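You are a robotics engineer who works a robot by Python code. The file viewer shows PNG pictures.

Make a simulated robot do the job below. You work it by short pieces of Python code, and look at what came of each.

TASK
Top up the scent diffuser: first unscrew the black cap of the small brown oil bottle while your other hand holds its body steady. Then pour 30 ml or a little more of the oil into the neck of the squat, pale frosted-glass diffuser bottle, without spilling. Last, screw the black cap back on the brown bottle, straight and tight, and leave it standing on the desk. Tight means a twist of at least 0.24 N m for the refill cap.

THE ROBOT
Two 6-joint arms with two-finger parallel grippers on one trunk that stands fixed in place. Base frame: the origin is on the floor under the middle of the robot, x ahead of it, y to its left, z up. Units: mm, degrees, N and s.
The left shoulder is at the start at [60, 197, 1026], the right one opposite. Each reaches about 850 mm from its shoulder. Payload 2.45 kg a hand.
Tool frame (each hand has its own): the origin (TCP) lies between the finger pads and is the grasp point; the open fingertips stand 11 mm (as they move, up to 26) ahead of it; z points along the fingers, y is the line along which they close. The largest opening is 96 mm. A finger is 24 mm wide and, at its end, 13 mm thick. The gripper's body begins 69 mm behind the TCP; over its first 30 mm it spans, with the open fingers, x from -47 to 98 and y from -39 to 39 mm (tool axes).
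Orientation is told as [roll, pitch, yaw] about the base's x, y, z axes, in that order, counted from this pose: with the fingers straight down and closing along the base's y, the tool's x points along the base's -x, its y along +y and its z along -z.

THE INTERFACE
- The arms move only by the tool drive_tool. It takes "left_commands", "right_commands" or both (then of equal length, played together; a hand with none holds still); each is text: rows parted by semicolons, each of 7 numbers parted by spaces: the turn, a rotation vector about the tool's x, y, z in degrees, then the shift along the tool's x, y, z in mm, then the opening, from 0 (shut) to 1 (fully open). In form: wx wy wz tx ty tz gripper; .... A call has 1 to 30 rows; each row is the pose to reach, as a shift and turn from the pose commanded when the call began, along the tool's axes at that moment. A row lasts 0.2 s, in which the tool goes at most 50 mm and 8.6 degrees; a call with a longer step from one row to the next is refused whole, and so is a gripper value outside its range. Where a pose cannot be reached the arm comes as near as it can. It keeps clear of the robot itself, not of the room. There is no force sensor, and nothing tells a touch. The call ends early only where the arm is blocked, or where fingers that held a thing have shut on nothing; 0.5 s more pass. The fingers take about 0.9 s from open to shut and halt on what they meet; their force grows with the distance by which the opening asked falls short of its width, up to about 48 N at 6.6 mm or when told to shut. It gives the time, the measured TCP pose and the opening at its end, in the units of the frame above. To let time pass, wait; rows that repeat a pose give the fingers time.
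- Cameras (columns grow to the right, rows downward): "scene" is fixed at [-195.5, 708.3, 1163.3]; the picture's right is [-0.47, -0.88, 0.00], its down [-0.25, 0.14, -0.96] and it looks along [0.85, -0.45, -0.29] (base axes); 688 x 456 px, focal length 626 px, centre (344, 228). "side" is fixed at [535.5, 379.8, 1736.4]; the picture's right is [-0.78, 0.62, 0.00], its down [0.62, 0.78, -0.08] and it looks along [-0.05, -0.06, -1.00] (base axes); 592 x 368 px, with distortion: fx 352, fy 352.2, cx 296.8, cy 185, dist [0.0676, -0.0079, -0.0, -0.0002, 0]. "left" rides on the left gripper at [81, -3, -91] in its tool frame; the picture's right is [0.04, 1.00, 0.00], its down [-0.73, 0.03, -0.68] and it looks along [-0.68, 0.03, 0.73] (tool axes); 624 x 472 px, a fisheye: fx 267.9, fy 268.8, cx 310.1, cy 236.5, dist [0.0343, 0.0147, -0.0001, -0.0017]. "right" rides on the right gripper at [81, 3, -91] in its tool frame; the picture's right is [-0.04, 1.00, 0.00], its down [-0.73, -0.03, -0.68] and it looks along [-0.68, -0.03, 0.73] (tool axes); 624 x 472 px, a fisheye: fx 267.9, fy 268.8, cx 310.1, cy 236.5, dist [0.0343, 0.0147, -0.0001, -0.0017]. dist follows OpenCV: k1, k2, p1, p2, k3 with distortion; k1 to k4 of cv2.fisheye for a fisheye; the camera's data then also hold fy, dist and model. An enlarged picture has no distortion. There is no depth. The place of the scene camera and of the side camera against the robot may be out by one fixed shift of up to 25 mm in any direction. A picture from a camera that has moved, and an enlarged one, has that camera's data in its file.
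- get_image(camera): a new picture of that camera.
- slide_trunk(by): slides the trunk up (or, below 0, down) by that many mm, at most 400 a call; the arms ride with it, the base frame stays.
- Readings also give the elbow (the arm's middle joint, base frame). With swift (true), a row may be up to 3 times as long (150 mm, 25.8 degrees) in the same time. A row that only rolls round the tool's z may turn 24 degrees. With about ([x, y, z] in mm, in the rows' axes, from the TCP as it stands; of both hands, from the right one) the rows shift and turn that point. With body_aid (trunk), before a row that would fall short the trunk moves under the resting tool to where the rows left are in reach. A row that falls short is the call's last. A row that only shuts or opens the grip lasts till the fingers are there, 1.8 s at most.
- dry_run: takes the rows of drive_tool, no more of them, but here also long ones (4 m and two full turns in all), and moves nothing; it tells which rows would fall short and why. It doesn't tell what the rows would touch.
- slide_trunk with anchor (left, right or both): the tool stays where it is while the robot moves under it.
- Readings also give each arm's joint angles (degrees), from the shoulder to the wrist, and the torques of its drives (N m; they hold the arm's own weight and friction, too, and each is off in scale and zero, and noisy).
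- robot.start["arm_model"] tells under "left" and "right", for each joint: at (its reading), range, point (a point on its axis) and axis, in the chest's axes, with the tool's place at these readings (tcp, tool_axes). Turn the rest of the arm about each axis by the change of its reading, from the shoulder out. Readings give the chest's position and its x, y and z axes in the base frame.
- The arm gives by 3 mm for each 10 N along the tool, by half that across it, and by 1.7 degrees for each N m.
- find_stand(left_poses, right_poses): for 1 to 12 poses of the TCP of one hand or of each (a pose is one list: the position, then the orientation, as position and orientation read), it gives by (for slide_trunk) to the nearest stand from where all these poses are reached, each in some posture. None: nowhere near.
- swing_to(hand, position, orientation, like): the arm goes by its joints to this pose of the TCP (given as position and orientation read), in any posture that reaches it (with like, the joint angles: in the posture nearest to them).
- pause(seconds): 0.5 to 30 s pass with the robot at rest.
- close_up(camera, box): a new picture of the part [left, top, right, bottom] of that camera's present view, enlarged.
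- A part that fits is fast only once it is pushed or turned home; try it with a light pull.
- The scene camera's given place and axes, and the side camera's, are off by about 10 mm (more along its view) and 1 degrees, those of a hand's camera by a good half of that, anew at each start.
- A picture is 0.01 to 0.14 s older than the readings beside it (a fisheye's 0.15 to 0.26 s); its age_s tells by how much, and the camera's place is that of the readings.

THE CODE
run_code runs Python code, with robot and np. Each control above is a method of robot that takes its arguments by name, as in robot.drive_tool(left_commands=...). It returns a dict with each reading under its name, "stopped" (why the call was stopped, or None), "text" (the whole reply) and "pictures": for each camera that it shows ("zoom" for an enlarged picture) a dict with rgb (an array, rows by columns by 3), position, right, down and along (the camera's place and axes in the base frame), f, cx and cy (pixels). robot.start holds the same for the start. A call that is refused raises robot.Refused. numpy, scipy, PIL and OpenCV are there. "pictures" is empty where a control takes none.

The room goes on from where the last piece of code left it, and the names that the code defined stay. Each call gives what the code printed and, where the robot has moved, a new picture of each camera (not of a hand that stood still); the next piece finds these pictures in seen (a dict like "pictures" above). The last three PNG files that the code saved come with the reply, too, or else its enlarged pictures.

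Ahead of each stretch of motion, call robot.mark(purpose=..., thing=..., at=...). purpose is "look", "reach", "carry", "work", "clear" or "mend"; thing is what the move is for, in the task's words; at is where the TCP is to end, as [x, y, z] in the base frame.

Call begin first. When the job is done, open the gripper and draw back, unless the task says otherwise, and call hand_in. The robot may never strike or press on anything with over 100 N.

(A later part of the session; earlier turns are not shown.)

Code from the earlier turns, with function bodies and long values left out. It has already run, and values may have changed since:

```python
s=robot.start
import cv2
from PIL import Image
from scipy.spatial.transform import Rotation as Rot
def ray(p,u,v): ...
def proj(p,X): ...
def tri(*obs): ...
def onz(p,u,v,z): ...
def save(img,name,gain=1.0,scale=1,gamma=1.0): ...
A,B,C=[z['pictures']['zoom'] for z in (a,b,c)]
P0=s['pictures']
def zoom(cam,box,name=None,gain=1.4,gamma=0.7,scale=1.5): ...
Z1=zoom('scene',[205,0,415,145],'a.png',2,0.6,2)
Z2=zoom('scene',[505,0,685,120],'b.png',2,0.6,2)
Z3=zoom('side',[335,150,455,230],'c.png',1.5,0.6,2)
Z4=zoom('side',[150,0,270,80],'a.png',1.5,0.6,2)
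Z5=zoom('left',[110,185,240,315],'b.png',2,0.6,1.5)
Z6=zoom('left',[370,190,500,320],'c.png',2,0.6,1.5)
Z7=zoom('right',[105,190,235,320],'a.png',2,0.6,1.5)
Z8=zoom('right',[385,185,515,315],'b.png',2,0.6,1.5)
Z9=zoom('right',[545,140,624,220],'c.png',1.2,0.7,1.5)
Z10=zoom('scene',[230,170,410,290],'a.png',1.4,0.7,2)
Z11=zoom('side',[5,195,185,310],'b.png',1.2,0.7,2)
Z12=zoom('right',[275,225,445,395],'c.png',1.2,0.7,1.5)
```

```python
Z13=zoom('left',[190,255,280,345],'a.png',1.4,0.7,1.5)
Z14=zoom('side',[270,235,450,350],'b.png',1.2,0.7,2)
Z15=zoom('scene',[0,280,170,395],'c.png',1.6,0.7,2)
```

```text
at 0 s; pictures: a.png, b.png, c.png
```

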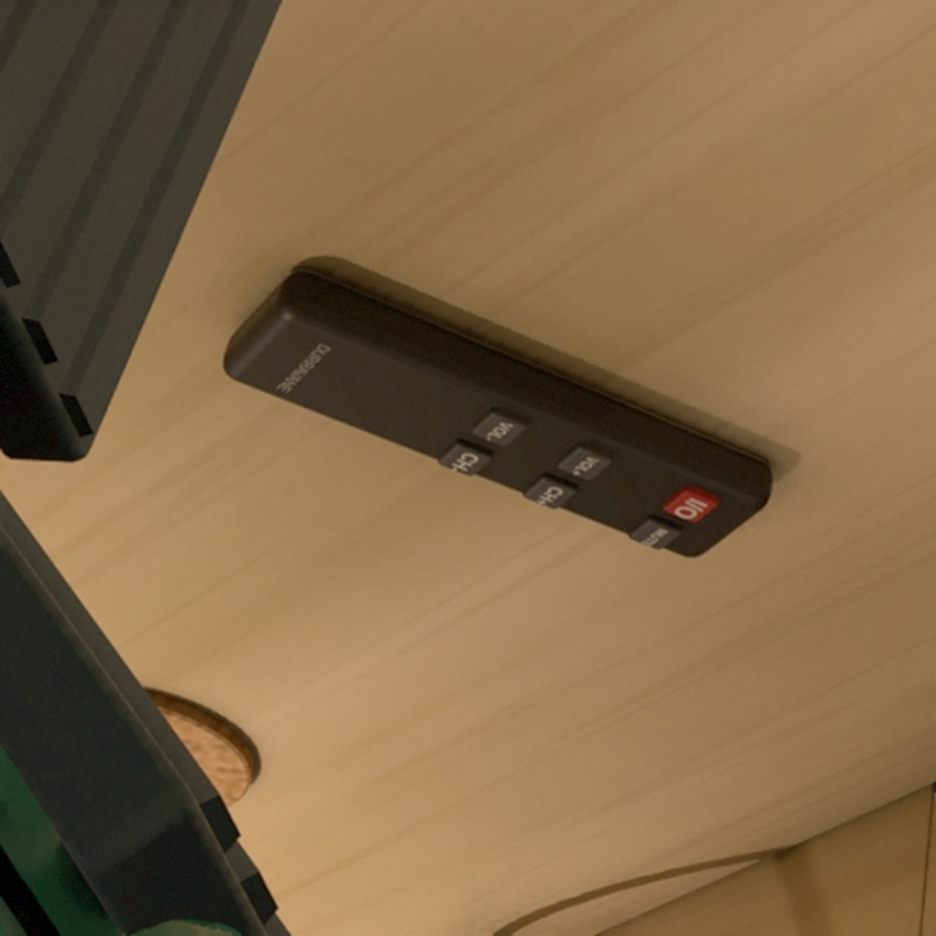

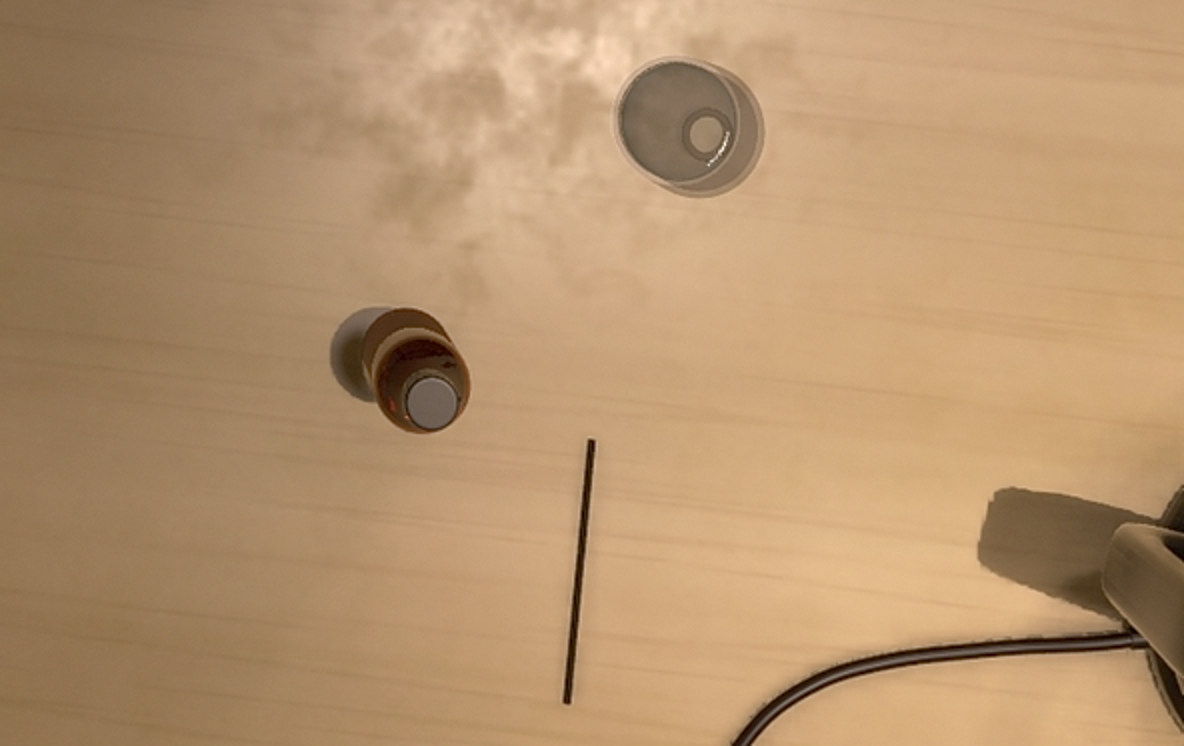

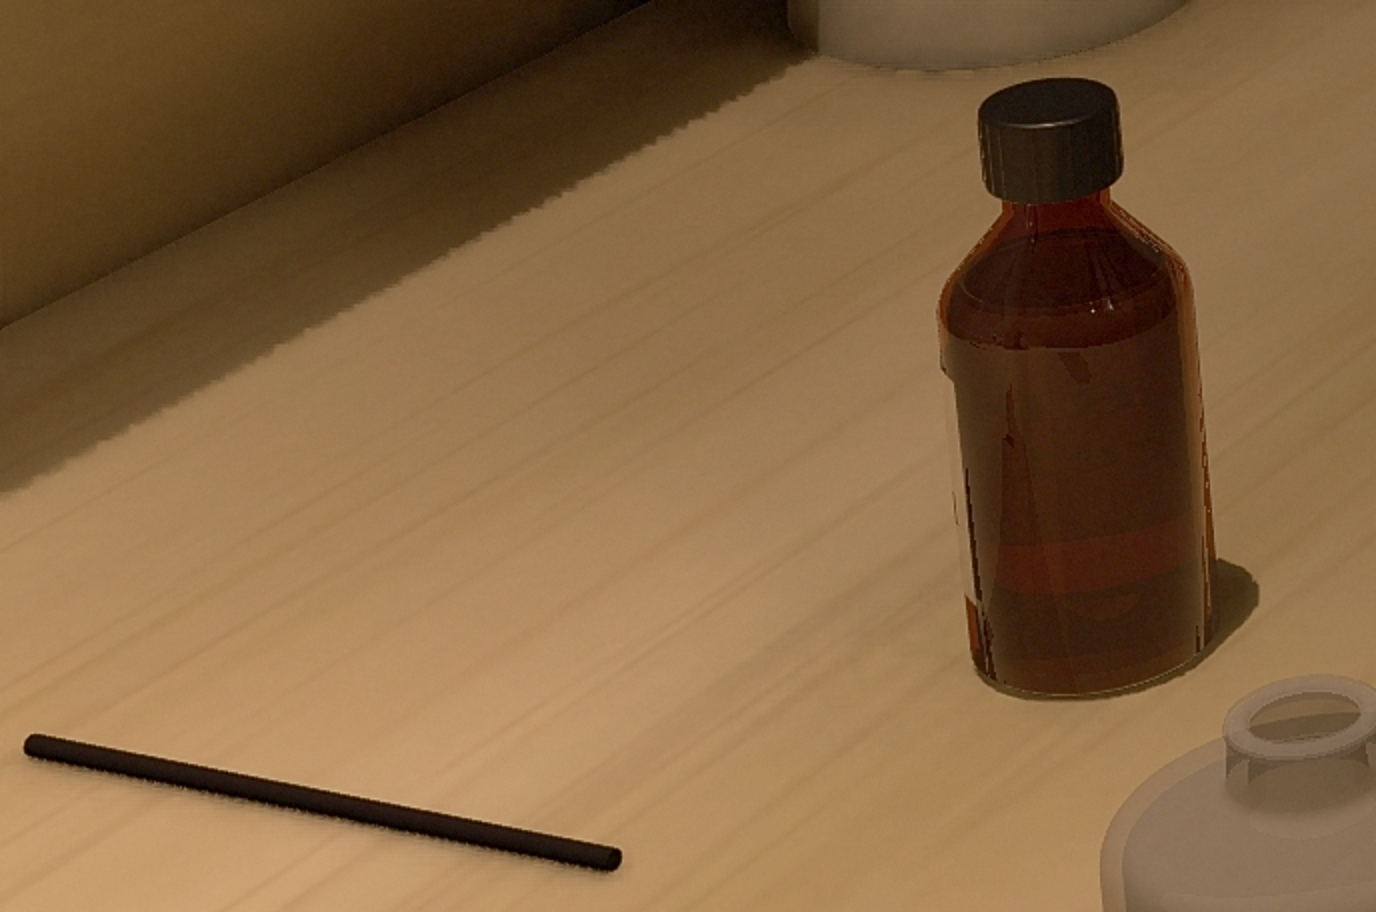

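```python
from scipy.optimize import least_squares
R0=np.diag([-1.,1,-1])
def Rof(o): return Rot.from_euler('xyz',o,degrees=True).as_matrix()@R0
def oof(R): return Rot.from_matrix(R@R0.T).as_euler('xyz',degrees=True)
def rv(v): return Rot.from_rotvec(np.radians(v)).as_matrix()
def vr(R): return np.degrees(Rot.from_matrix(R).as_rotvec())
def pose(r,h): return np.array(r[h+'_position'],float),Rof(r[h+'_orientation'])
def camR(p):
    M=np.stack([p['right'],p['down'],p['along']],1);U,_,V=np.linalg.svd(M);return U@V
MOUNT={}
for h in('left','right'):
    p,R=pose(s,h);MOUNT[h]=(np.array([81,-3 if h=='left' else 3,-91.]),R.T@camR(P0[h]))
    print(R.T@(P0[h]['position']-p),MOUNT[h][1].T)
SHOTS={('left',0):pose(s,'left'),('right',0):pose(s,'right')}
OBS=[]
def ob(cam,shot,pic,sc,name,u,v,sig=1.0):
    u=(u+0.5)/sc-0.5;v=(v+0.5)/sc-0.5
    o,d=ray(pic,u,v);dc=camR(pic).T@d
    OBS.append((cam,shot,name,dc,sig*0.0007))
# names: 'w:xx' world; ('t',hand,shot,key,sign) tool point
T=lambda h,sh,k,sg=1:('t',h,sh,k,sg)
ob('scene',0,Z1,2,T('left',0,'kn',1),342,536);ob('scene',0,Z1,2,T('left',0,'kn',-1),1089,517,1.5)
ob('scene',0,Z1,2,T('left',0,'led'),728,86)
ob('scene',0,Z1,2,T('left',0,'tipf',-1),935,803,2);ob('scene',0,Z1,2,T('left',0,'tipn',1),428,858,2);ob('scene',0,Z1,2,T('left',0,'rootf',-1),946,536,2)
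ob('scene',0,Z2,2,T('right',0,'kn',1),387,592,1.5);ob('scene',0,Z2,2,T('right',0,'led'),719,217)
ob('scene',0,Z2,2,T('right',0,'tipf',-1),689,834,2);ob('scene',0,Z2,2,T('right',0,'tipn',1),402,868,2);ob('scene',0,Z2,2,T('right',0,'rootf',-1),722,600,2)
ob('left',0,Z5,1.5,T('left',0,'kn',-1),333,572,2);ob('left',0,Z6,1.5,T('left',0,'kn',1),640,610,2)
ob('right',0,Z7,1.5,T('right',0,'kn',-1),289,602,2);ob('right',0,Z8,1.5,T('right',0,'kn',1),654,598,2)
ob('left',0,Z5,1.5,T('left',0,'tipf',-1),815,375,4);ob('left',0,Z6,1.5,T('left',0,'tipf',1),153,374,4)
ob('right',0,Z7,1.5,T('right',0,'tipf',-1),831,367,4);ob('right',0,Z8,1.5,T('right',0,'tipf',1),114,374,4)
ob('left',0,Z5,1.5,T('left',0,'tipn',-1),758,169,4);ob('left',0,Z6,1.5,T('left',0,'tipn',1),228,173,4)
ob('right',0,Z7,1.5,T('right',0,'tipn',-1),749,161,4);ob('right',0,Z8,1.5,T('right',0,'tipn',1),177,158,4)
ob('left',0,Z5,1.5,T('left',0,'rootf',-1),651,742,4);ob('left',0,Z6,1.5,T('left',0,'rootf',1),303,757,4)
ob('right',0,Z7,1.5,T('right',0,'rootf',-1),657,758,4);ob('right',0,Z8,1.5,T('right',0,'rootf',1),292,770,4)
ob('side',0,Z3,2,T('left',0,'kn',-1),203,186,2);ob('side',0,Z3,2,T('left',0,'kn',1),611,686,2)
ob('side',0,Z3,2,T('left',0,'knc',-1),260,148,3);ob('side',0,Z3,2,T('left',0,'knc',1),665,646,3);ob('side',0,Z4,2,T('right',0,'knc',1),747,530,3)
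for a_ in [('scene',Z10,2,'red',178,521),('side',Z11,2,'red',959,642),('left',Z13,1.5,'red',691,507),
 ('scene',Z10,2,'volm',419,537),('side',Z11,2,'volm',960,482),('left',Z13,1.5,'volm',499,430),('right',Z12,1.5,'volm',694,306),
 ('scene',Z10,2,'logo',643,544),('side',Z11,2,'logo',937,344),('left',Z13,1.5,'logo',304,369),('right',Z12,1.5,'logo',604,276),
 ('scene',Z10,2,'spot',1218,310),('side',Z11,2,'spot',175,79),('right',Z12,1.5,'spot',71,447),('left',Z5,1.5,'spot',343,843),
 ('scene',Z10,2,'coaster',656,295),('side',Z11,2,'coaster',236,501),('right',Z12,1.5,'coaster',323,508),
 ('scene',Z15,2,'reed1',617,858),('side',Z14,2,'reed1',591,440),('left',Z6,1.5,'reed1',372,38),('right',Z9,1.5,'reed1',741,782),
 ('scene',Z15,2,'reed2',29,744),('side',Z14,2,'reed2',567,703),('left',Z6,1.5,'reed2',503,234),
 ('scene',Z15,2,'cap',1048,102),('side',Z14,2,'cap',432,403),('right',Z9,1.5,'cap',730,879),
 ('scene',Z15,2,'neck',1303,714),('side',Z14,2,'neck',707,134),('left',C,1,'neck',298.5,246.5)]:
    ob(a_[0],0,a_[1],a_[2],'w:'+a_[3],a_[4],a_[5])
TP={'kn':[14,58,-32],'knc':[0,58,-32],'led':[25,8,-100],'tipf':[-11,48,11],'tipn':[11,48,11],'rootf':[-11,48,-28]}
WP={'red':[950,300,770],'volm':[930,270,770],'logo':[900,230,770],'spot':[1100,-50,750],'coaster':[1200,100,755],'reed1':[545,675,752],'reed2':[600,760,752],'cap':[588,597,853],'neck':[432,593,812]}
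CAL={}
def BA(verbose=True):
    keys=[('c',k) for k in('scene','side','left','right')]+[('s',k) for k in SHOTS]+[('t',k) for k in TP]+[('w',k) for k in WP]
    x0=[];idx={}
    for k in keys:
        v=CAL.get(k,np.zeros(6)) if k[0] in'cs' else (TP if k[0]=='t' else WP)[k[1]]
        idx[k]=slice(len(x0),len(x0)+len(v));x0+=list(v)
    def f(x,det=False):
        g={k:x[i] for k,i in idx.items()}
        sh={k:(p+g[('s',k)][:3],rv(g[('s',k)][3:])@R) for k,(p,R) in SHOTS.items()}
        cm={}
        for c in('scene','side'): cm[c]=(P0[c]['position']+g[('c',c)][:3],rv(g[('c',c)][3:])@camR(P0[c]))
        for c in('left','right'): cm[c]=(MOUNT[c][0]+g[('c',c)][:3],rv(g[('c',c)][3:])@MOUNT[c][1])
        res=[];D=[]
        for cam,shot,name,dc,sig in OBS:
            if cam in('scene','side'): o,R=cm[cam]
            else:
                p,Rt=sh[(cam,shot)];o=p+Rt@cm[cam][0];R=Rt@cm[cam][1]
            if isinstance(name,str): X=g[('w',name[2:])]
            else:
                p,Rt=sh[(name[1],name[2])];X=p+Rt@(g[('t',name[3])]*[1,name[4],1])
            v=R.T@(X-o);n=np.linalg.norm(v);e=v/n-dc
            res+=list(e/sig);D.append((cam,shot,name,round(np.linalg.norm(e)*n,2),round(np.linalg.norm(e)/sig,1)))
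        if det: return g,sh,cm,D
        for c in('scene','side'): res+=list(g[('c',c)][:3]/18)+list(g[('c',c)][3:]/1)
        for c in('left','right'): res+=list(g[('c',c)][:3]/4)+list(g[('c',c)][3:]/.6)
        for k in SHOTS: res+=list(g[('s',k)][:3]/.6)+list(g[('s',k)][3:]/.1)
        t=lambda k:g[('t',k)]
        res+=[t('knc')[0]/.1,(t('knc')[1]-t('kn')[1])/.1,(t('knc')[2]-t('kn')[2])/.1,(t('tipf')[0]+t('tipn')[0])/.3,(t('tipf')[1]-48)/.5,(t('tipn')[1]-48)/.5,(t('tipf')[2]-10.5)/.7,(t('tipn')[2]-10.5)/.7,(t('rootf')[0]-t('tipf')[0])/.5]
        w=lambda k:g[('w',k)]
        res+=[(w('reed1')[2]-w('reed2')[2])/.2,(w('reed1')[2]-1.8-w('spot')[2])/.4]
        return np.array(res)
    r=least_squares(f,np.array(x0,float),loss='soft_l1',f_scale=2)
    g,sh,cm,D=f(r.x,True)
    for k in keys:
        if k[0] in'cs': CAL[k]=g[k]
        elif k[0]=='t': TP[k[1]]=g[k]
        else: WP[k[1]]=g[k]
    CAL['cm']=cm;CAL['sh']=sh
    cov=np.linalg.pinv(r.jac.T@r.jac);sd=np.sqrt(np.diag(cov))
    if verbose:
        for k in keys: print(k,g[k],'+-',sd[idx[k]])
        print('cost',r.cost,[d for d in D if d[4]>2])
BA()
```

```text
[ 82.27  -3.88 -91.89] [[ 0.04  1.    0.  ]
 [-0.73  0.03 -0.68]
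 [-0.68  0.03  0.73]]
[ 81.1    1.55 -88.5 ] [[-0.04  1.    0.  ]
 [-0.73 -0.03 -0.68]
 [-0.68 -0.03  0.74]]
('c', 'scene') [ 10.16  -8.54 -25.79  -0.73   0.18   0.47] +- [3.08 1.71 1.7  0.1  0.19 0.15]
('c', 'side') [-25.89  -7.64  -7.04   0.42  -0.17  -0.04] +- [4.8  3.31 2.6  0.21 0.34 0.14]
('c', 'left') [ 3.93 -0.06 -1.65  0.23 -0.04 -0.28] +- [0.64 0.45 0.8  0.12 0.2  0.15]
('c', 'right') [-2.87  1.07  4.94  0.27 -0.07 -0.08] +- [0.63 0.39 0.77 0.12 0.21 0.14]
('s', ('left', 0)) [ 0.52  0.02 -0.05 -0.08 -0.    0.09] +- [0.64 0.59 0.52 0.09 0.1  0.1 ]
('s', ('right', 0)) [-0.51 -0.    0.08  0.03 -0.04  0.01] +- [0.64 0.59 0.53 0.09 0.1  0.09]
('t', 'kn') [ 11.76  62.18 -35.15] +- [0.57 0.4  0.71]
('t', 'knc') [  0.04  62.18 -35.15] +- [0.1  0.41 0.72]
('t', 'led') [ 25.25   7.05 -97.68] +- [2.22 1.42 0.82]
('t', 'tipf') [-11.94  48.2   10.19] +- [0.37 0.34 0.61]
('t', 'tipn') [11.73 48.59 10.68] +- [0.36 0.33 0.6 ]
('t', 'rootf') [-12.01  49.78 -31.65] +- [0.57 0.46 0.68]
('w', 'red') [938.21 311.72 763.79] +- [3.34 1.61 2.48]
('w', 'volm') [898.96 260.49 764.34] +- [2.93 1.46 2.2 ]
('w', 'logo') [873.38 209.36 763.02] +- [2.85 1.37 2.08]
('w', 'spot') [1066.4   -83.57  745.03] +- [4.85 2.1  2.21]
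('w', 'coaster') [1145.53   78.15  748.36] +- [5.03 1.9  2.82]
('w', 'reed1') [528.77 672.32 746.92] +- [1.52 1.81 2.16]
('w', 'reed2') [604.23 748.29 746.9 ] +- [1.81 2.3  2.17]
('w', 'cap') [566.03 596.8  838.34] +- [1.45 1.55 1.78]
('w', 'neck') [417.95 592.01 806.54] +- [1.19 1.27 1.74]
cost 143.6612648572588 [('side', 0, ('t', 'left', 0, 'kn', -1), np.float64(19.59), np.float64(21.6)), ('side', 0, ('t', 'left', 0, 'kn', 1), np.float64(19.21), np.float64(20.8)), ('side', 0, ('t', 'left', 0, 'knc', -1), np.float64(4.91), np.float64(3.6)), ('side', 0, ('t', 'left', 0, 'knc', 1), np.float64(5.4), np.float64(3.9))]
at 0 s; pictures: none, as the robot has not moved
```

```python
OBS=[o for o in OBS if not(o[0]=='side' and not isinstance(o[2],str) and o[2][3]=='kn')]
BA()
def fix(pic,cam,ps=None):
    q=dict(pic);o,R=CAL['cm'][cam]
    if cam in('left','right'):
        p,Rt=ps;o=p+Rt@o;R=Rt@R
    q['position']=o;q['right'],q['down'],q['along']=R.T
    return q
def circ(c,r,R=np.eye(3),n=72):
    t=np.linspace(0,2*np.pi,n,endpoint=False)
    return np.array(c)+r*(np.outer(np.cos(t),R[:,0])+np.outer(np.sin(t),R[:,1]))
def overlay(pic,sets,name,gain=1.6,gamma=0.7,scale=2):
    im=(np.clip(pic['rgb']/255*gain,0,1)**gamma*255).astype(np.uint8)
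    im=cv2.resize(im,None,fx=scale,fy=scale,interpolation=cv2.INTER_CUBIC)
    cols=[(0,255,0),(0,255,255),(255,255,0),(255,0,255),(80,160,255)]
    for i,S in enumerate(sets):
        for u,v in proj(pic,S):
            if abs(u)<5000 and abs(v)<5000: cv2.circle(im,(int(round(((u+.5)*scale-.5)*16)),int(round(((v+.5)*scale-.5)*16))),14,cols[i%5],-1,cv2.LINE_AA,4)
    Image.fromarray(im).save(name)
ZB=zoom('scene',[80,284,200,374]);ZD=zoom('scene',[108,360,224,438])
zd=WP['spot'][2];bc=WP['cap'];dn=WP['neck']
overlay(fix(ZB,'scene'),[circ([bc[0],bc[1],z],r,n=36) for z,r in[(zd,20),(zd+62,20),(bc[2],11),(bc[2]-13,11)]],'a.png',2.5)
overlay(fix(ZD,'scene'),[circ([dn[0],dn[1],z],r,n=36) for z,r in[(zd,28),(zd+42,28),(dn[2],10),(dn[2],7)]],'b.png',2.5)
sd=fix(P0['side'],'side')
print('edge',onz(sd,0,178,zd),onz(sd,300,210,zd),onz(sd,591,244,zd))
print('mug',onz(sd,232,352,zd+50),'kettle handle',onz(sd,443,322,zd+200),onz(sd,480,340,zd))
```

```text
('c', 'scene') [ 14.6   -9.42 -25.77  -0.69   0.15   0.28] +- [2.84 1.62 1.65 0.1  0.18 0.14]
('c', 'side') [-8.99 -3.51 -5.83  0.08  0.93 -0.13] +- [3.77 2.49 2.36 0.16 0.29 0.13]
('c', 'left') [ 4.11  0.28 -1.46  0.28 -0.11 -0.14] +- [0.59 0.41 0.77 0.11 0.2  0.14]
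('c', 'right') [-2.68  0.74  4.9   0.16 -0.03 -0.15] +- [0.58 0.38 0.74 0.11 0.2  0.13]
('s', ('left', 0)) [-0.09 -0.06  0.03 -0.06 -0.01  0.02] +- [0.57 0.59 0.52 0.09 0.1  0.09]
('s', ('right', 0)) [ 0.08  0.08 -0.    0.06  0.   -0.04] +- [0.57 0.59 0.52 0.09 0.1  0.09]
('t', 'kn') [ 13.12  61.17 -35.97] +- [0.52 0.35 0.67]
('t', 'knc') [  0.    61.17 -35.97] +- [0.1  0.36 0.68]
('t', 'led') [ 26.06   6.85 -97.58] +- [2.11 1.35 0.79]
('t', 'tipf') [-11.94  48.27  10.31] +- [0.35 0.33 0.59]
('t', 'tipn') [11.93 48.49 10.57] +- [0.35 0.3  0.59]
('t', 'rootf') [-11.86  49.8  -31.61] +- [0.57 0.45 0.67]
('w', 'red') [932.39 310.45 767.44] +- [3.08 1.5  2.36]
('w', 'volm') [894.2  259.45 767.45] +- [2.71 1.36 2.1 ]
('w', 'logo') [868.91 208.68 766.  ] +- [2.64 1.29 1.99]
('w', 'spot') [1057.96  -81.52  748.85] +- [4.41 1.95 2.09]
('w', 'coaster') [1135.62   78.83  752.33] +- [4.55 1.77 2.68]
('w', 'reed1') [527.27 669.49 750.66] +- [1.43 1.69 2.04]
('w', 'reed2') [602.31 744.53 750.65] +- [1.7  2.13 2.05]
('w', 'cap') [565.28 594.63 840.86] +- [1.35 1.45 1.69]
('w', 'neck') [417.14 590.41 809.54] +- [1.12 1.21 1.63]
cost 10.529199891196324 []
edge [1069.11 -190.34  748.85] [498.45 376.64 748.85] [-56.34 931.45 748.85]
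mug [853.85 546.71 798.85] kettle handle [413.96 750.66 948.85] [339.18 939.13 748.85]
at 0 s; pictures: a.png, b.png
```

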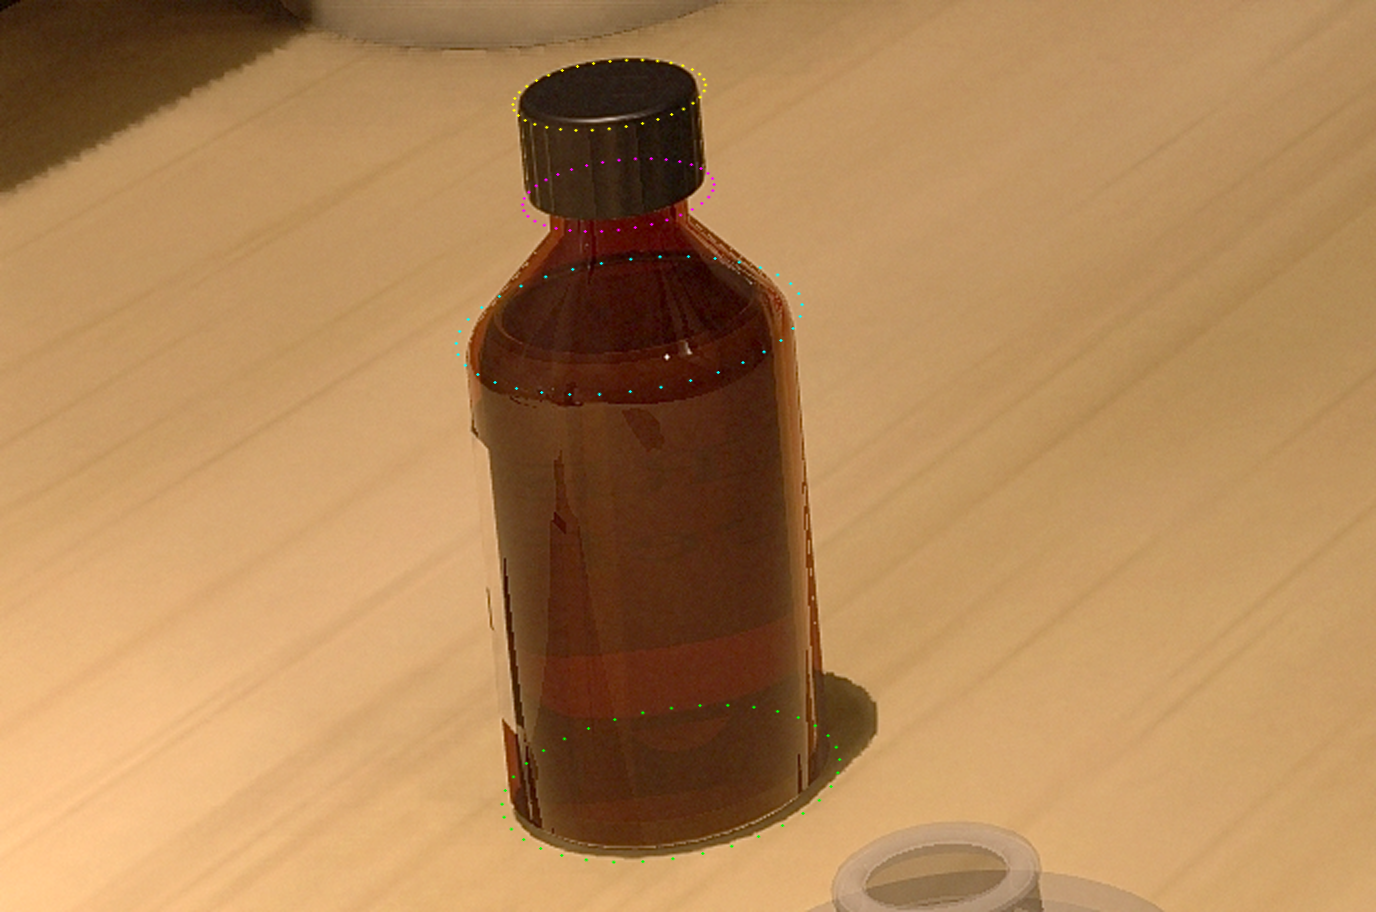

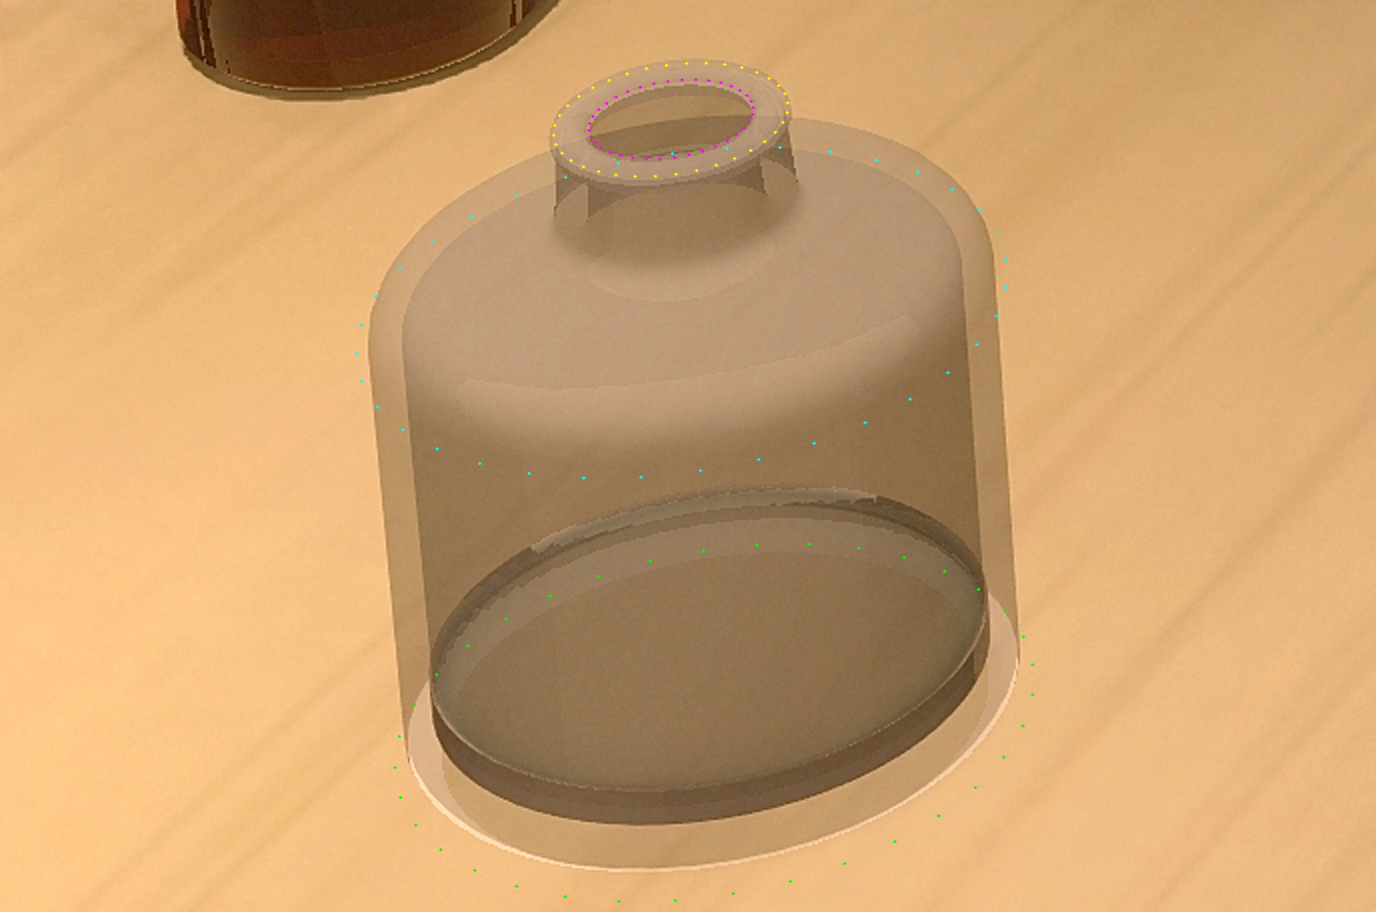

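```python
AM=s['arm_model'];CH=np.array(s['chest position'])
def fk(h,q,ch=None,allp=False):
    ch=CH if ch is None else ch
    m=AM[h];R=np.eye(3);t=np.zeros(3);pts=[];axs=[]
    for i in range(7):
        a=np.array(m['axis'][i]);p=np.array(m['point'][i]);pts.append(R@p+t+ch);axs.append(R@a)
        if i==2: continue
        Ri=rv(a/np.linalg.norm(a)*(q[i]-m['at'][i]))
        t=t+R@(p-Ri@p);R=R@Ri
    P=R@np.array(m['tcp'])+t+ch;Rt=R@np.array(m['tool_axes']).T
    return (P,Rt,np.array(pts),np.array(axs)) if allp else (P,Rt)
J=[0,1,3,4,5,6]
def ik(h,P,R,q0,ch=None):
    rg=np.array(AM[h]['range'])[J]
    def f(x):
        q=np.zeros(7);q[J]=x;p,r=fk(h,q,ch);return np.r_[p-P,vr(r@R.T)*3]
    r=least_squares(f,np.clip(np.array(q0,float)[J],rg[:,0]+.1,rg[:,1]-.1),bounds=(rg[:,0],rg[:,1]))
    q=np.zeros(7);q[J]=r.x;return q,round(float(np.linalg.norm(r.fun)),1)
def Rside(az,pitch):
    a,p=np.radians([az,pitch]);z=np.array([np.cos(a)*np.cos(p),np.sin(a)*np.cos(p),-np.sin(p)])
    x=np.array([np.cos(a)*np.sin(p),np.sin(a)*np.sin(p),np.cos(p)]);return np.stack([x,np.cross(z,x),z],1)
G=np.array([565.3,594.6,793])
for az in(35,45,55):
    for q0 in([20,40,0,90,0,-60,170],[20,40,0,90,0,-60,-170],[20,40,0,90,150,60,0],[20,40,0,90,-150,60,0]):
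        print(az,*ik('left',G,Rside(az,10),q0))
print(oof(Rside(45,10)))
```

```text
35 [ 44.7   57.23   0.    96.55  -9.32 -65.82 167.77] 0.0
35 [  49.83   56.04    0.     92.29  -27.5   -58.41 -172.  ] 45.6
35 [ 46.88  57.28   0.    95.7  164.    65.21  -9.24] 11.9
35 [  36.41   56.54    0.     95.84 -164.     63.38  -23.45] 45.1
45 [ 40.11  58.63   0.    96.1    5.98 -69.18 163.35] 0.0
45 [  46.98   56.67    0.     94.63  -14.99  -62.25 -172.  ] 61.0
45 [ 47.53  58.21   0.    95.15 164.    67.28  -7.81] 40.2
45 [  36.77   58.65    0.     95.02 -164.     68.3   -20.71] 18.4
55 [ 35.65  60.68   0.    93.11  20.65 -71.85 159.54] 0.0
55 [  42.64   58.66    0.     96.35    0.62  -69.51 -172.  ] 73.3
55 [ 48.17  59.06   0.    94.64 164.    69.15  -6.56] 68.5
55 [  35.67   60.68    0.     93.09 -159.36   71.84  -20.46] 0.0
[  -0.   80. -135.]
at 0 s; pictures: none, as the robot has not moved
```

```python
qG=ik('left',G,Rside(45,10),[20,40,0,90,0,-60,170])[0]
for P in([480,130,860],[520,100,860],[460,180,860],[480,130,920],[500,60,900],[450,170,900]):
    P=np.array(P,float)
    print(P,'right',*ik('right',P+[0,0,62],Rof([0,0,0]),s['right_joint angles']))
    for az in(-20,-10,0,10,20):
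        print('   ',az,*ik('left',P,Rside(az,10),qG))
def rodr(axis,deg): 
    a=np.array(axis,float);return rv(a/np.linalg.norm(a)*deg)
for az in(35,45,55):
    fw=np.array([np.cos(np.radians(az)),np.sin(np.radians(az)),0]);rt=np.cross(fw,[0,0,1])
    for tilt in(0,45,70,90):
        Rt=rodr(fw,tilt);P=np.array([417,590,820])-Rt@(np.array([0,0,45])+rt*8+fw*5)+([0,0,0] if tilt>50 else np.array([0,0,30]))
        print(az,tilt,P,*ik('left',P,Rt@Rside(az,10),qG))
```

```text
[480. 130. 860.] right [-39.68  57.42   0.    71.58 -16.89  65.14  48.74] 0.0
    -20 [ 13.35  55.43   0.   146.91 -27.66 -93.53 149.81] 0.0
    -10 [   4.98   60.35    0.    147.    -11.42 -104.78  154.48] 5.7
    0 [  -5.56   62.83    0.    147.      9.59 -110.27  164.46] 1.4
    10 [ -14.12   64.11    0.    144.35   27.78 -109.08  172.  ] 4.3
    20 [ -22.14   63.26    0.    138.83   45.55 -101.28  172.  ] 17.2
[520. 100. 860.] right [-34.85  59.01   0.    65.68 -17.64  68.1   43.32] 0.0
    -20 [  5.09  56.08   0.   139.48 -19.75 -88.41 154.98] 0.0
    -10 [ -2.78  59.11   0.   140.19  -3.1  -96.44 158.68] 0.0
    0 [ -11.14   61.74    0.    138.61   14.65 -100.29  164.77] 0.0
    10 [-18.77  63.79   0.   134.91  31.92 -99.92 169.96] 0.0
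    20 [-24.82  65.46   0.   129.42  47.4  -97.37 172.  ] 0.3
[460. 180. 860.] right [-44.68  62.23   0.    64.76 -15.21  68.16  52.26] 0.0
    -20 [ 27.93  52.15   0.   147.   -42.94 -88.17 147.41] 7.3
    -10 [  22.18   59.02    0.    147.    -31.4  -102.08  146.91] 19.7
    0 [  10.11   64.34    0.    147.     -8.51 -115.    155.36] 23.0
    10 [  -5.11   64.61    0.    147.     22.16 -115.    171.38] 15.5
    20 [  -8.53   63.36    0.    147.     30.91 -112.75  172.  ] 17.7
[480. 130. 920.] right [-41.31  54.54   0.    65.16 -15.49  74.44  47.36] 0.0
    -20 [ 11.43  42.76   0.   147.   -29.8  -82.37 156.45] 21.0
    -10 [  0.72  49.67   0.   147.    -8.32 -96.28 157.67] 30.7
    0 [ -14.2    52.55    0.    147.     20.81 -101.73  166.14] 23.6
    10 [ -21.39   52.37    0.    147.     36.04 -100.61  171.31] 7.4
    20 [-27.24  52.44   0.   143.3   50.08 -96.88 172.  ] 4.6
[500.  60. 900.] right [-33.96  48.86   0.    75.9  -17.87  67.81  42.6 ] 0.0
    -20 [ -6.97  51.57   0.   145.19  -8.19 -90.38 157.94] 0.0
    -10 [-15.72  54.51   0.   144.63   9.58 -96.04 162.95] 0.0
    0 [-24.07  56.93   0.   141.75  27.37 -97.19 168.24] 0.0
    10 [-30.91  58.91   0.   136.87  43.66 -95.42 171.02] 0.0
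    20 [-35.79  60.78   0.   130.43  57.95 -93.21 170.67] 0.0
[450. 170. 900.] right [-45.72  57.31   0.    66.36 -14.59  71.58  52.22] 0.0
    -20 [ 27.53  45.37   0.   147.   -48.27 -83.07 152.77] 29.9
    -10 [  21.9    54.88    0.    147.    -36.17 -100.29  148.33] 45.2
    0 [  -1.88   61.06    0.    147.      8.66 -115.    163.46] 48.4
    10 [ -13.27   60.93    0.    147.     32.47 -113.21  172.  ] 35.1
    20 [ -21.43   54.57    0.    147.     48.01 -101.08  172.  ] 24.6
35 0 [408.32 593.69 805.  ] [ 61.99  48.26   0.   121.37 -26.02 -82.4  168.19] 0.0
35 45 [391.41 617.83 823.84] [ 62.11  46.86   0.   122.03 -19.83 -86.01 123.48] 0.0
35 70 [387.08 624.01 812.13] [ 62.57  51.44   0.   119.15 -18.74 -91.66  98.33] 0.0
35 90 [387.09 623.99 828.  ] [ 62.18  51.02   0.   119.66 -18.46 -95.19  78.53] 0.0
45 0 [407.81 592.12 805.  ] [ 56.25  49.48   0.   123.58 -10.52 -87.5  167.17] 0.0
45 45 [386.96 612.96 823.84] [ 56.37  48.05   0.   124.39  -4.4  -91.25 122.82] 0.0
45 70 [381.63 618.3  812.13] [ 56.95  52.66   0.   121.39  -3.46 -96.9   98.25] 0.0
45 90 [381.64 618.28 828.  ] [  56.5    52.27    0.    121.77   -3.12 -100.35   78.49] 0.0
55 0 [407.58 590.49 805.  ] [ 49.98  50.97   0.   123.55   5.34 -91.05 168.05] 0.0
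55 45 [383.43 607.4  823.84] [ 50.08  49.54   0.   124.48  11.57 -94.82 123.92] 0.0
55 70 [377.25 611.73 812.13] [  50.78   54.13    0.    121.4    12.54 -100.28   99.89] 0.0
55 90 [377.27 611.72 828.  ] [  50.31   53.74    0.    121.65   13.   -103.61   80.12] 0.0
at 0 s; pictures: none, as the robot has not moved
```

```python
RG=Rside(50,10);fw=np.array([np.cos(np.radians(50)),np.sin(np.radians(50)),0])
PRE=G-fw*80+[0,0,38]
qP,e=ik('left',PRE,RG,qG);print(PRE,qP,e)
q0=np.array(s['left_joint angles'])
for a_ in np.linspace(0,1,11):
    p,R=fk('left',q0+(qP-q0)*a_)
    pts=np.array([p+R@v for v in([12,61,11],[-12,61,11],[12,-61,11],[-12,-61,11],[109,0,-110],[-47,0,-90])])
    print(round(a_,1),p,'low',pts[:,2].min().round(),'to cap',np.linalg.norm(pts-WP['cap'],axis=1).min().round(),'to neck',np.linalg.norm(pts-WP['neck'],axis=1).min().round())
```

```text
[513.88 533.32 831.  ] [ 34.17  51.11   0.   116.58  16.38 -83.65 163.72] 0.0
0.0 [ 376.07  440.47 1064.22] low 1053.0 to cap 292.0 to neck 261.0
0.1 [ 432.91  439.38 1023.57] low 1007.0 to cap 238.0 to neck 220.0
0.2 [483.19 438.76 987.74] low 961.0 to cap 193.0 to neck 190.0
0.3 [525.37 440.98 956.4 ] low 919.0 to cap 160.0 to neck 174.0
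0.4 [557.97 447.55 928.87] low 883.0 to cap 143.0 to neck 175.0
0.5 [579.67 458.91 904.47] low 853.0 to cap 140.0 to neck 189.0
0.6 [589.47 474.32 882.76] low 828.0 to cap 117.0 to neck 172.0
0.7 [586.94 492.05 863.79] low 812.0 to cap 72.0 to neck 149.0
0.8 [572.43 509.65 848.17] low 805.0 to cap 36.0 to neck 136.0
0.9 [547.3  524.32 836.87] low 807.0 to cap 49.0 to neck 102.0
1.0 [513.88 533.32 831.  ] low 800.0 to cap 91.0 to neck 57.0
at 0 s; pictures: none, as the robot has not moved
```

```python
PRE=G-fw*115+[0,0,65]
qP,e=ik('left',PRE,RG,qG);print(PRE,qP,e)
mn=[]
for a_ in np.linspace(0,1,41):
    p,R=fk('left',q0+(qP-q0)*a_)
    pts=np.array([p+R@v for v in([12,61,11],[-12,61,11],[12,-61,11],[-12,-61,11],[-13,70,-36],[109,0,-110],[-47,20,-90])])
    mn.append([pts[:,2].min(),np.linalg.norm(pts-WP['cap'],axis=1).min(),np.linalg.norm(pts-WP['neck'],axis=1).min()])
mn=np.min(mn,0);print(mn)
def show(r):
    print('t',r['t'],'stopped',r['stopped'])
    for h in('left','right'): print(h,r[h+'_position'],r[h+'_orientation'],'w',r[h+'_gripper_width'],'q',r[h+'_joint angles'],'tq',r[h+'_joint torques'])
    print('chest',r['chest position'])
if mn[1]>55 and mn[2]>50:
    robot.mark(purpose='reach',thing='small brown oil bottle',at=G.tolist())
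    r=robot.swing_to(hand='left',position=PRE.tolist(),orientation=oof(RG).tolist(),like=qP.tolist());show(r)
```

```text
[491.38 506.5  858.  ] [ 31.5   46.35   0.   125.82  18.95 -88.06 164.64] 0.0
[820.95  69.7   61.22]
t 4.8 stopped None
left [491.4, 507.2, 858.0] [0.2, 80.2, -130.0] w 95.9 q [31.5, 46.3, 0.0, 126.0, 18.7, -88.2, 164.7] tq [-4.39, -11.69, 0.24, -2.34, -0.51, -1.14, 0.0]
right [439.1, 12.0, 1060.0] [-0.1, 0.1, 0.0] w 96.1 q [-36.8, 31.1, 0.0, 86.0, -16.4, 75.8, 42.7] tq [-3.64, -12.37, -0.06, -5.6, 0.08, -0.21, -0.02]
chest [0.9, -0.3, 1023.8]
at 5 s; pictures: scene, left, side
```

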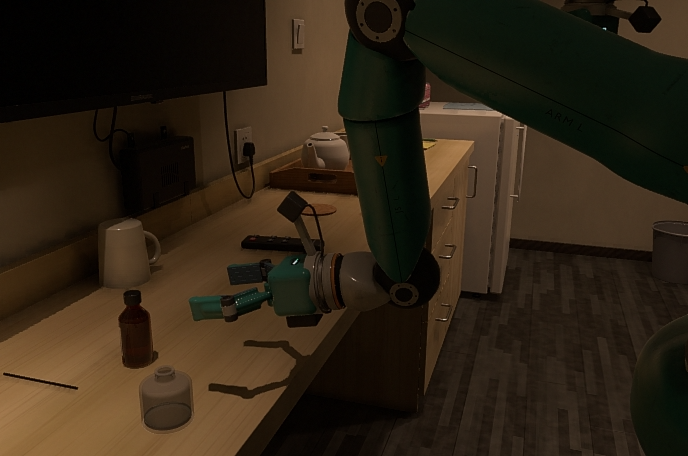

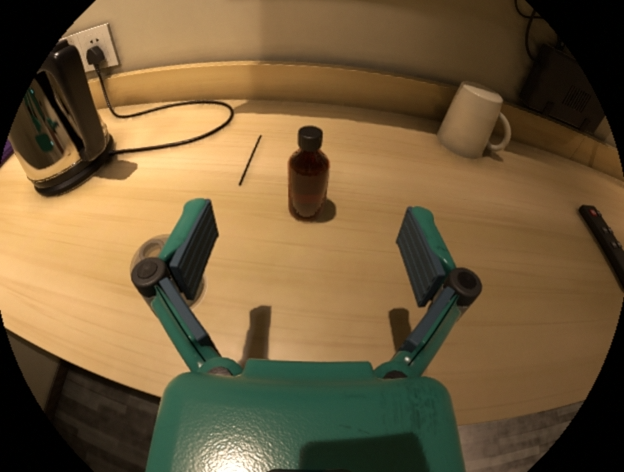

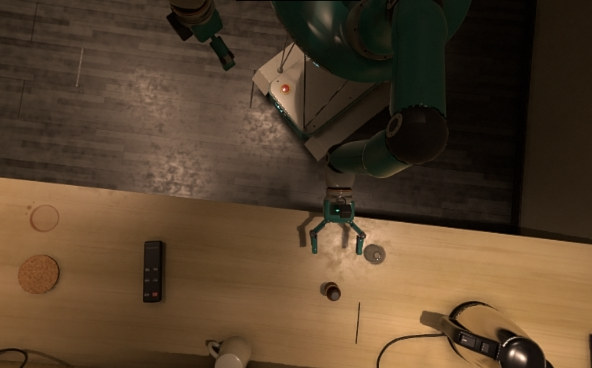

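```python
r1=r;SHOTS[('left',1)]=pose(r1,'left')
Y1=zoom('left',[220,105,350,235],'a.png',1.3,0.7,1.5)
Y2=zoom('scene',[175,185,395,335],'b.png',2,0.6,2)
Y3=zoom('side',[290,195,400,268],'c.png',1.4,0.6,2)
Y4=zoom('left',[120,220,220,320])
print(Y1['position'],Y4['position'],seen['left']['position'],SHOTS[('left',1)][0]+SHOTS[('left',1)][1]@MOUNT['left'][0])
```

```text
[438.6 450.2 952.7] [438.6 450.2 952.7] [438.6 450.2 952.7] [440.09 451.21 953.31]
at 5 s; pictures: a.png, b.png, c.png
```

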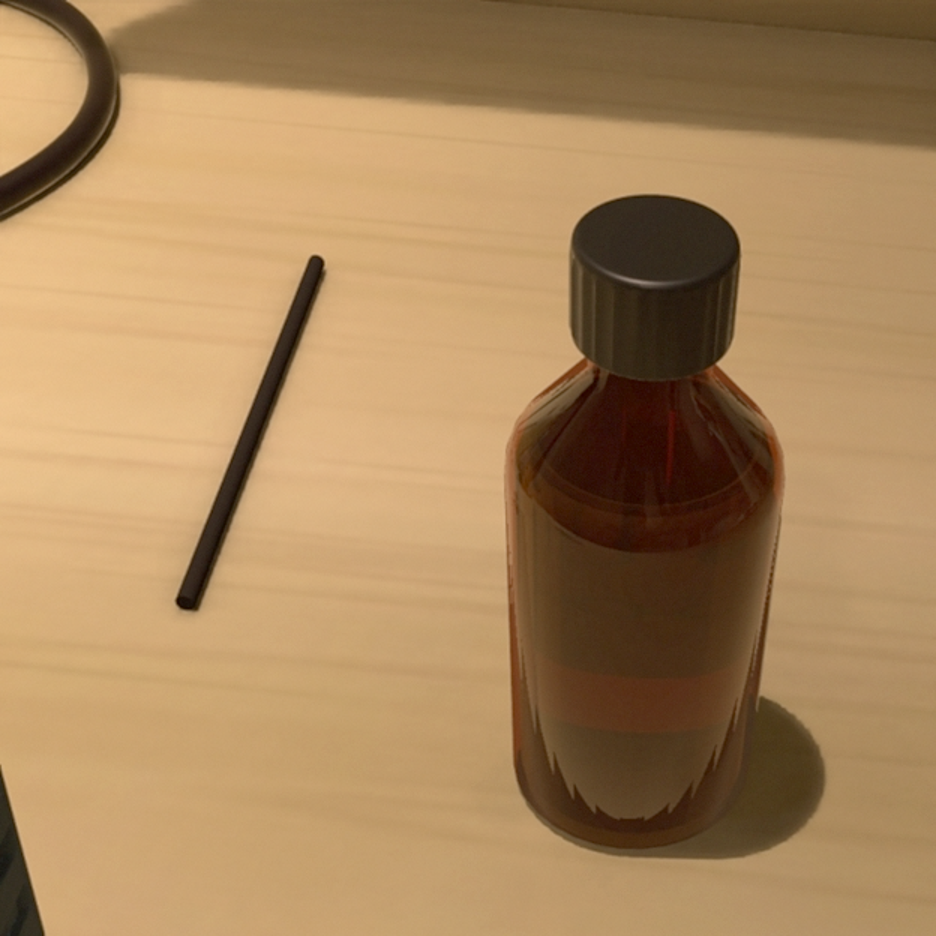

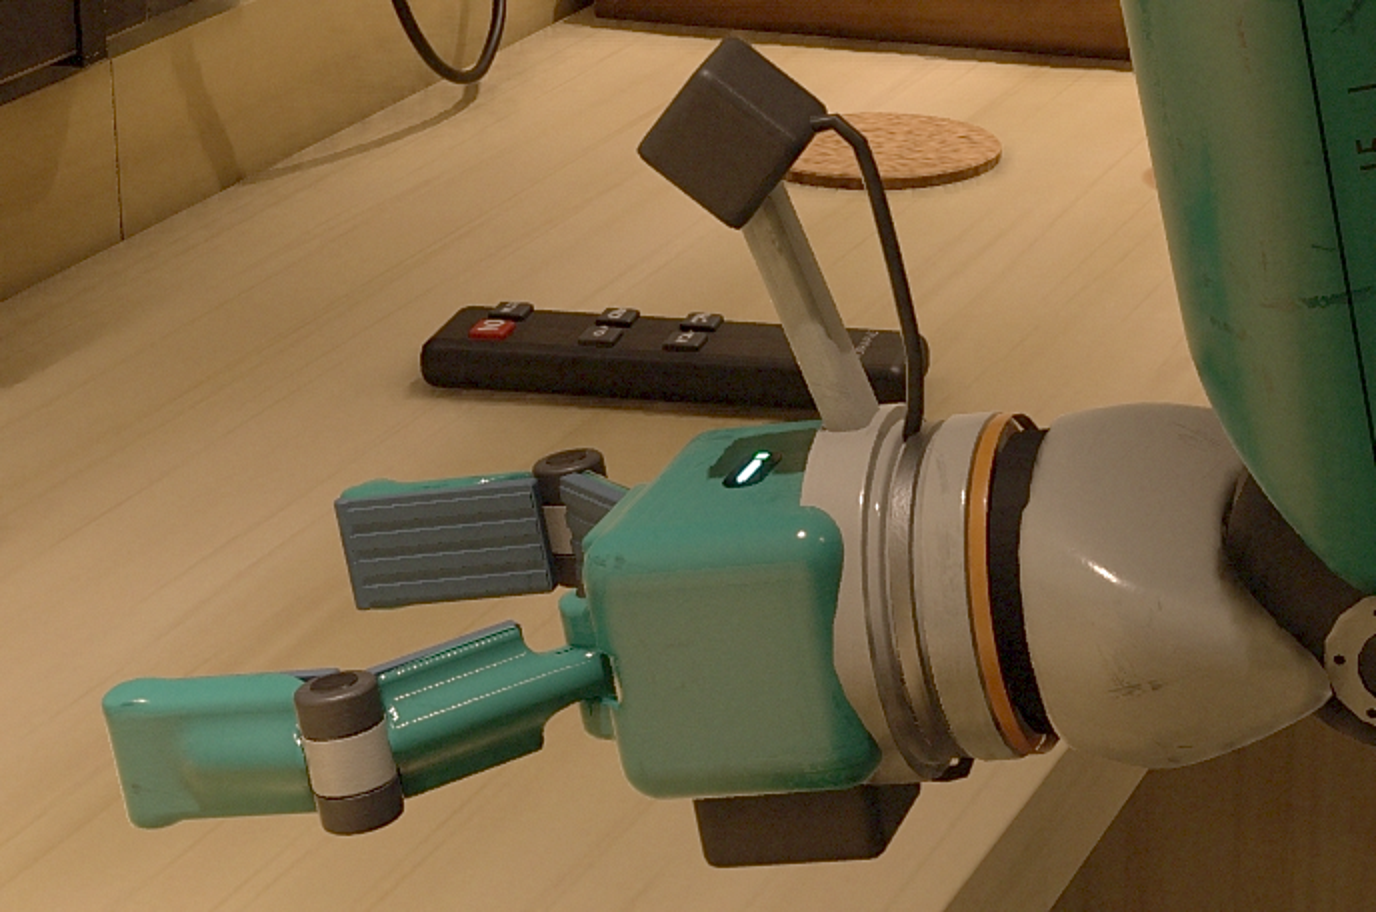

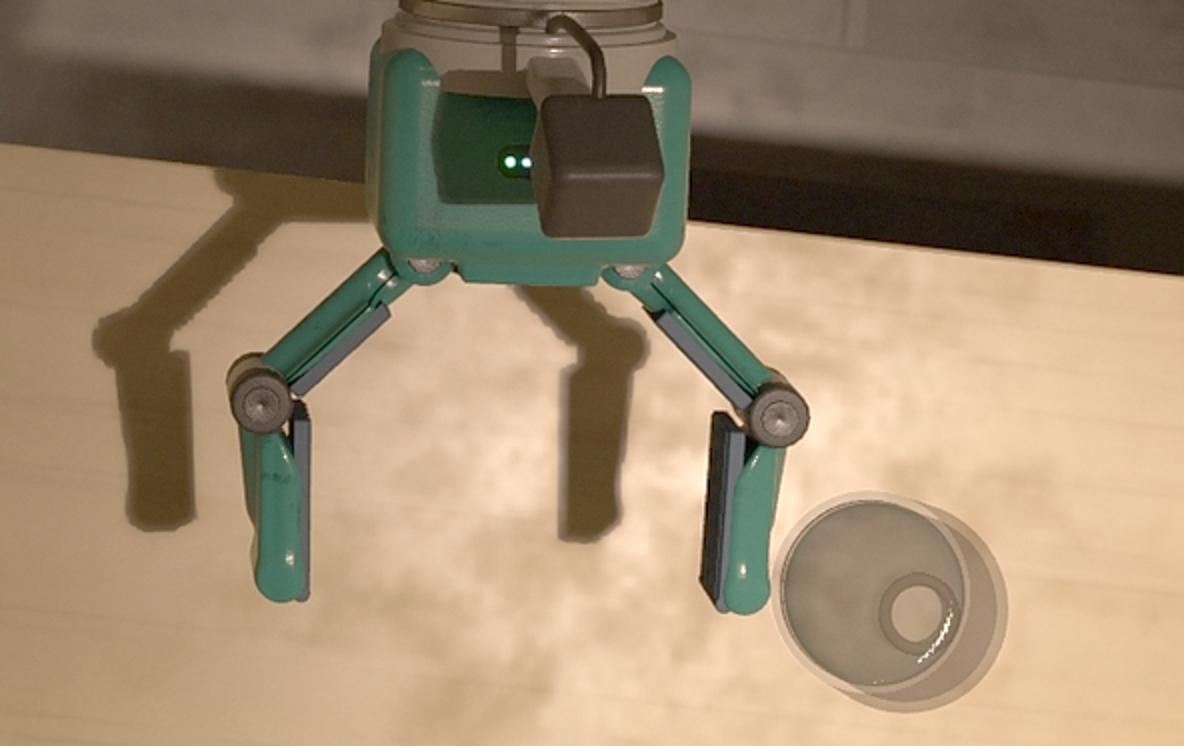

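```python
save(Y4['rgb'],'a.png',1.3,1.5,0.8)
Y5=zoom('left',[560,190,624,254],'b.png',1.3,0.7,1.5)
```

```text
at 5 s; pictures: a.png, b.png
```

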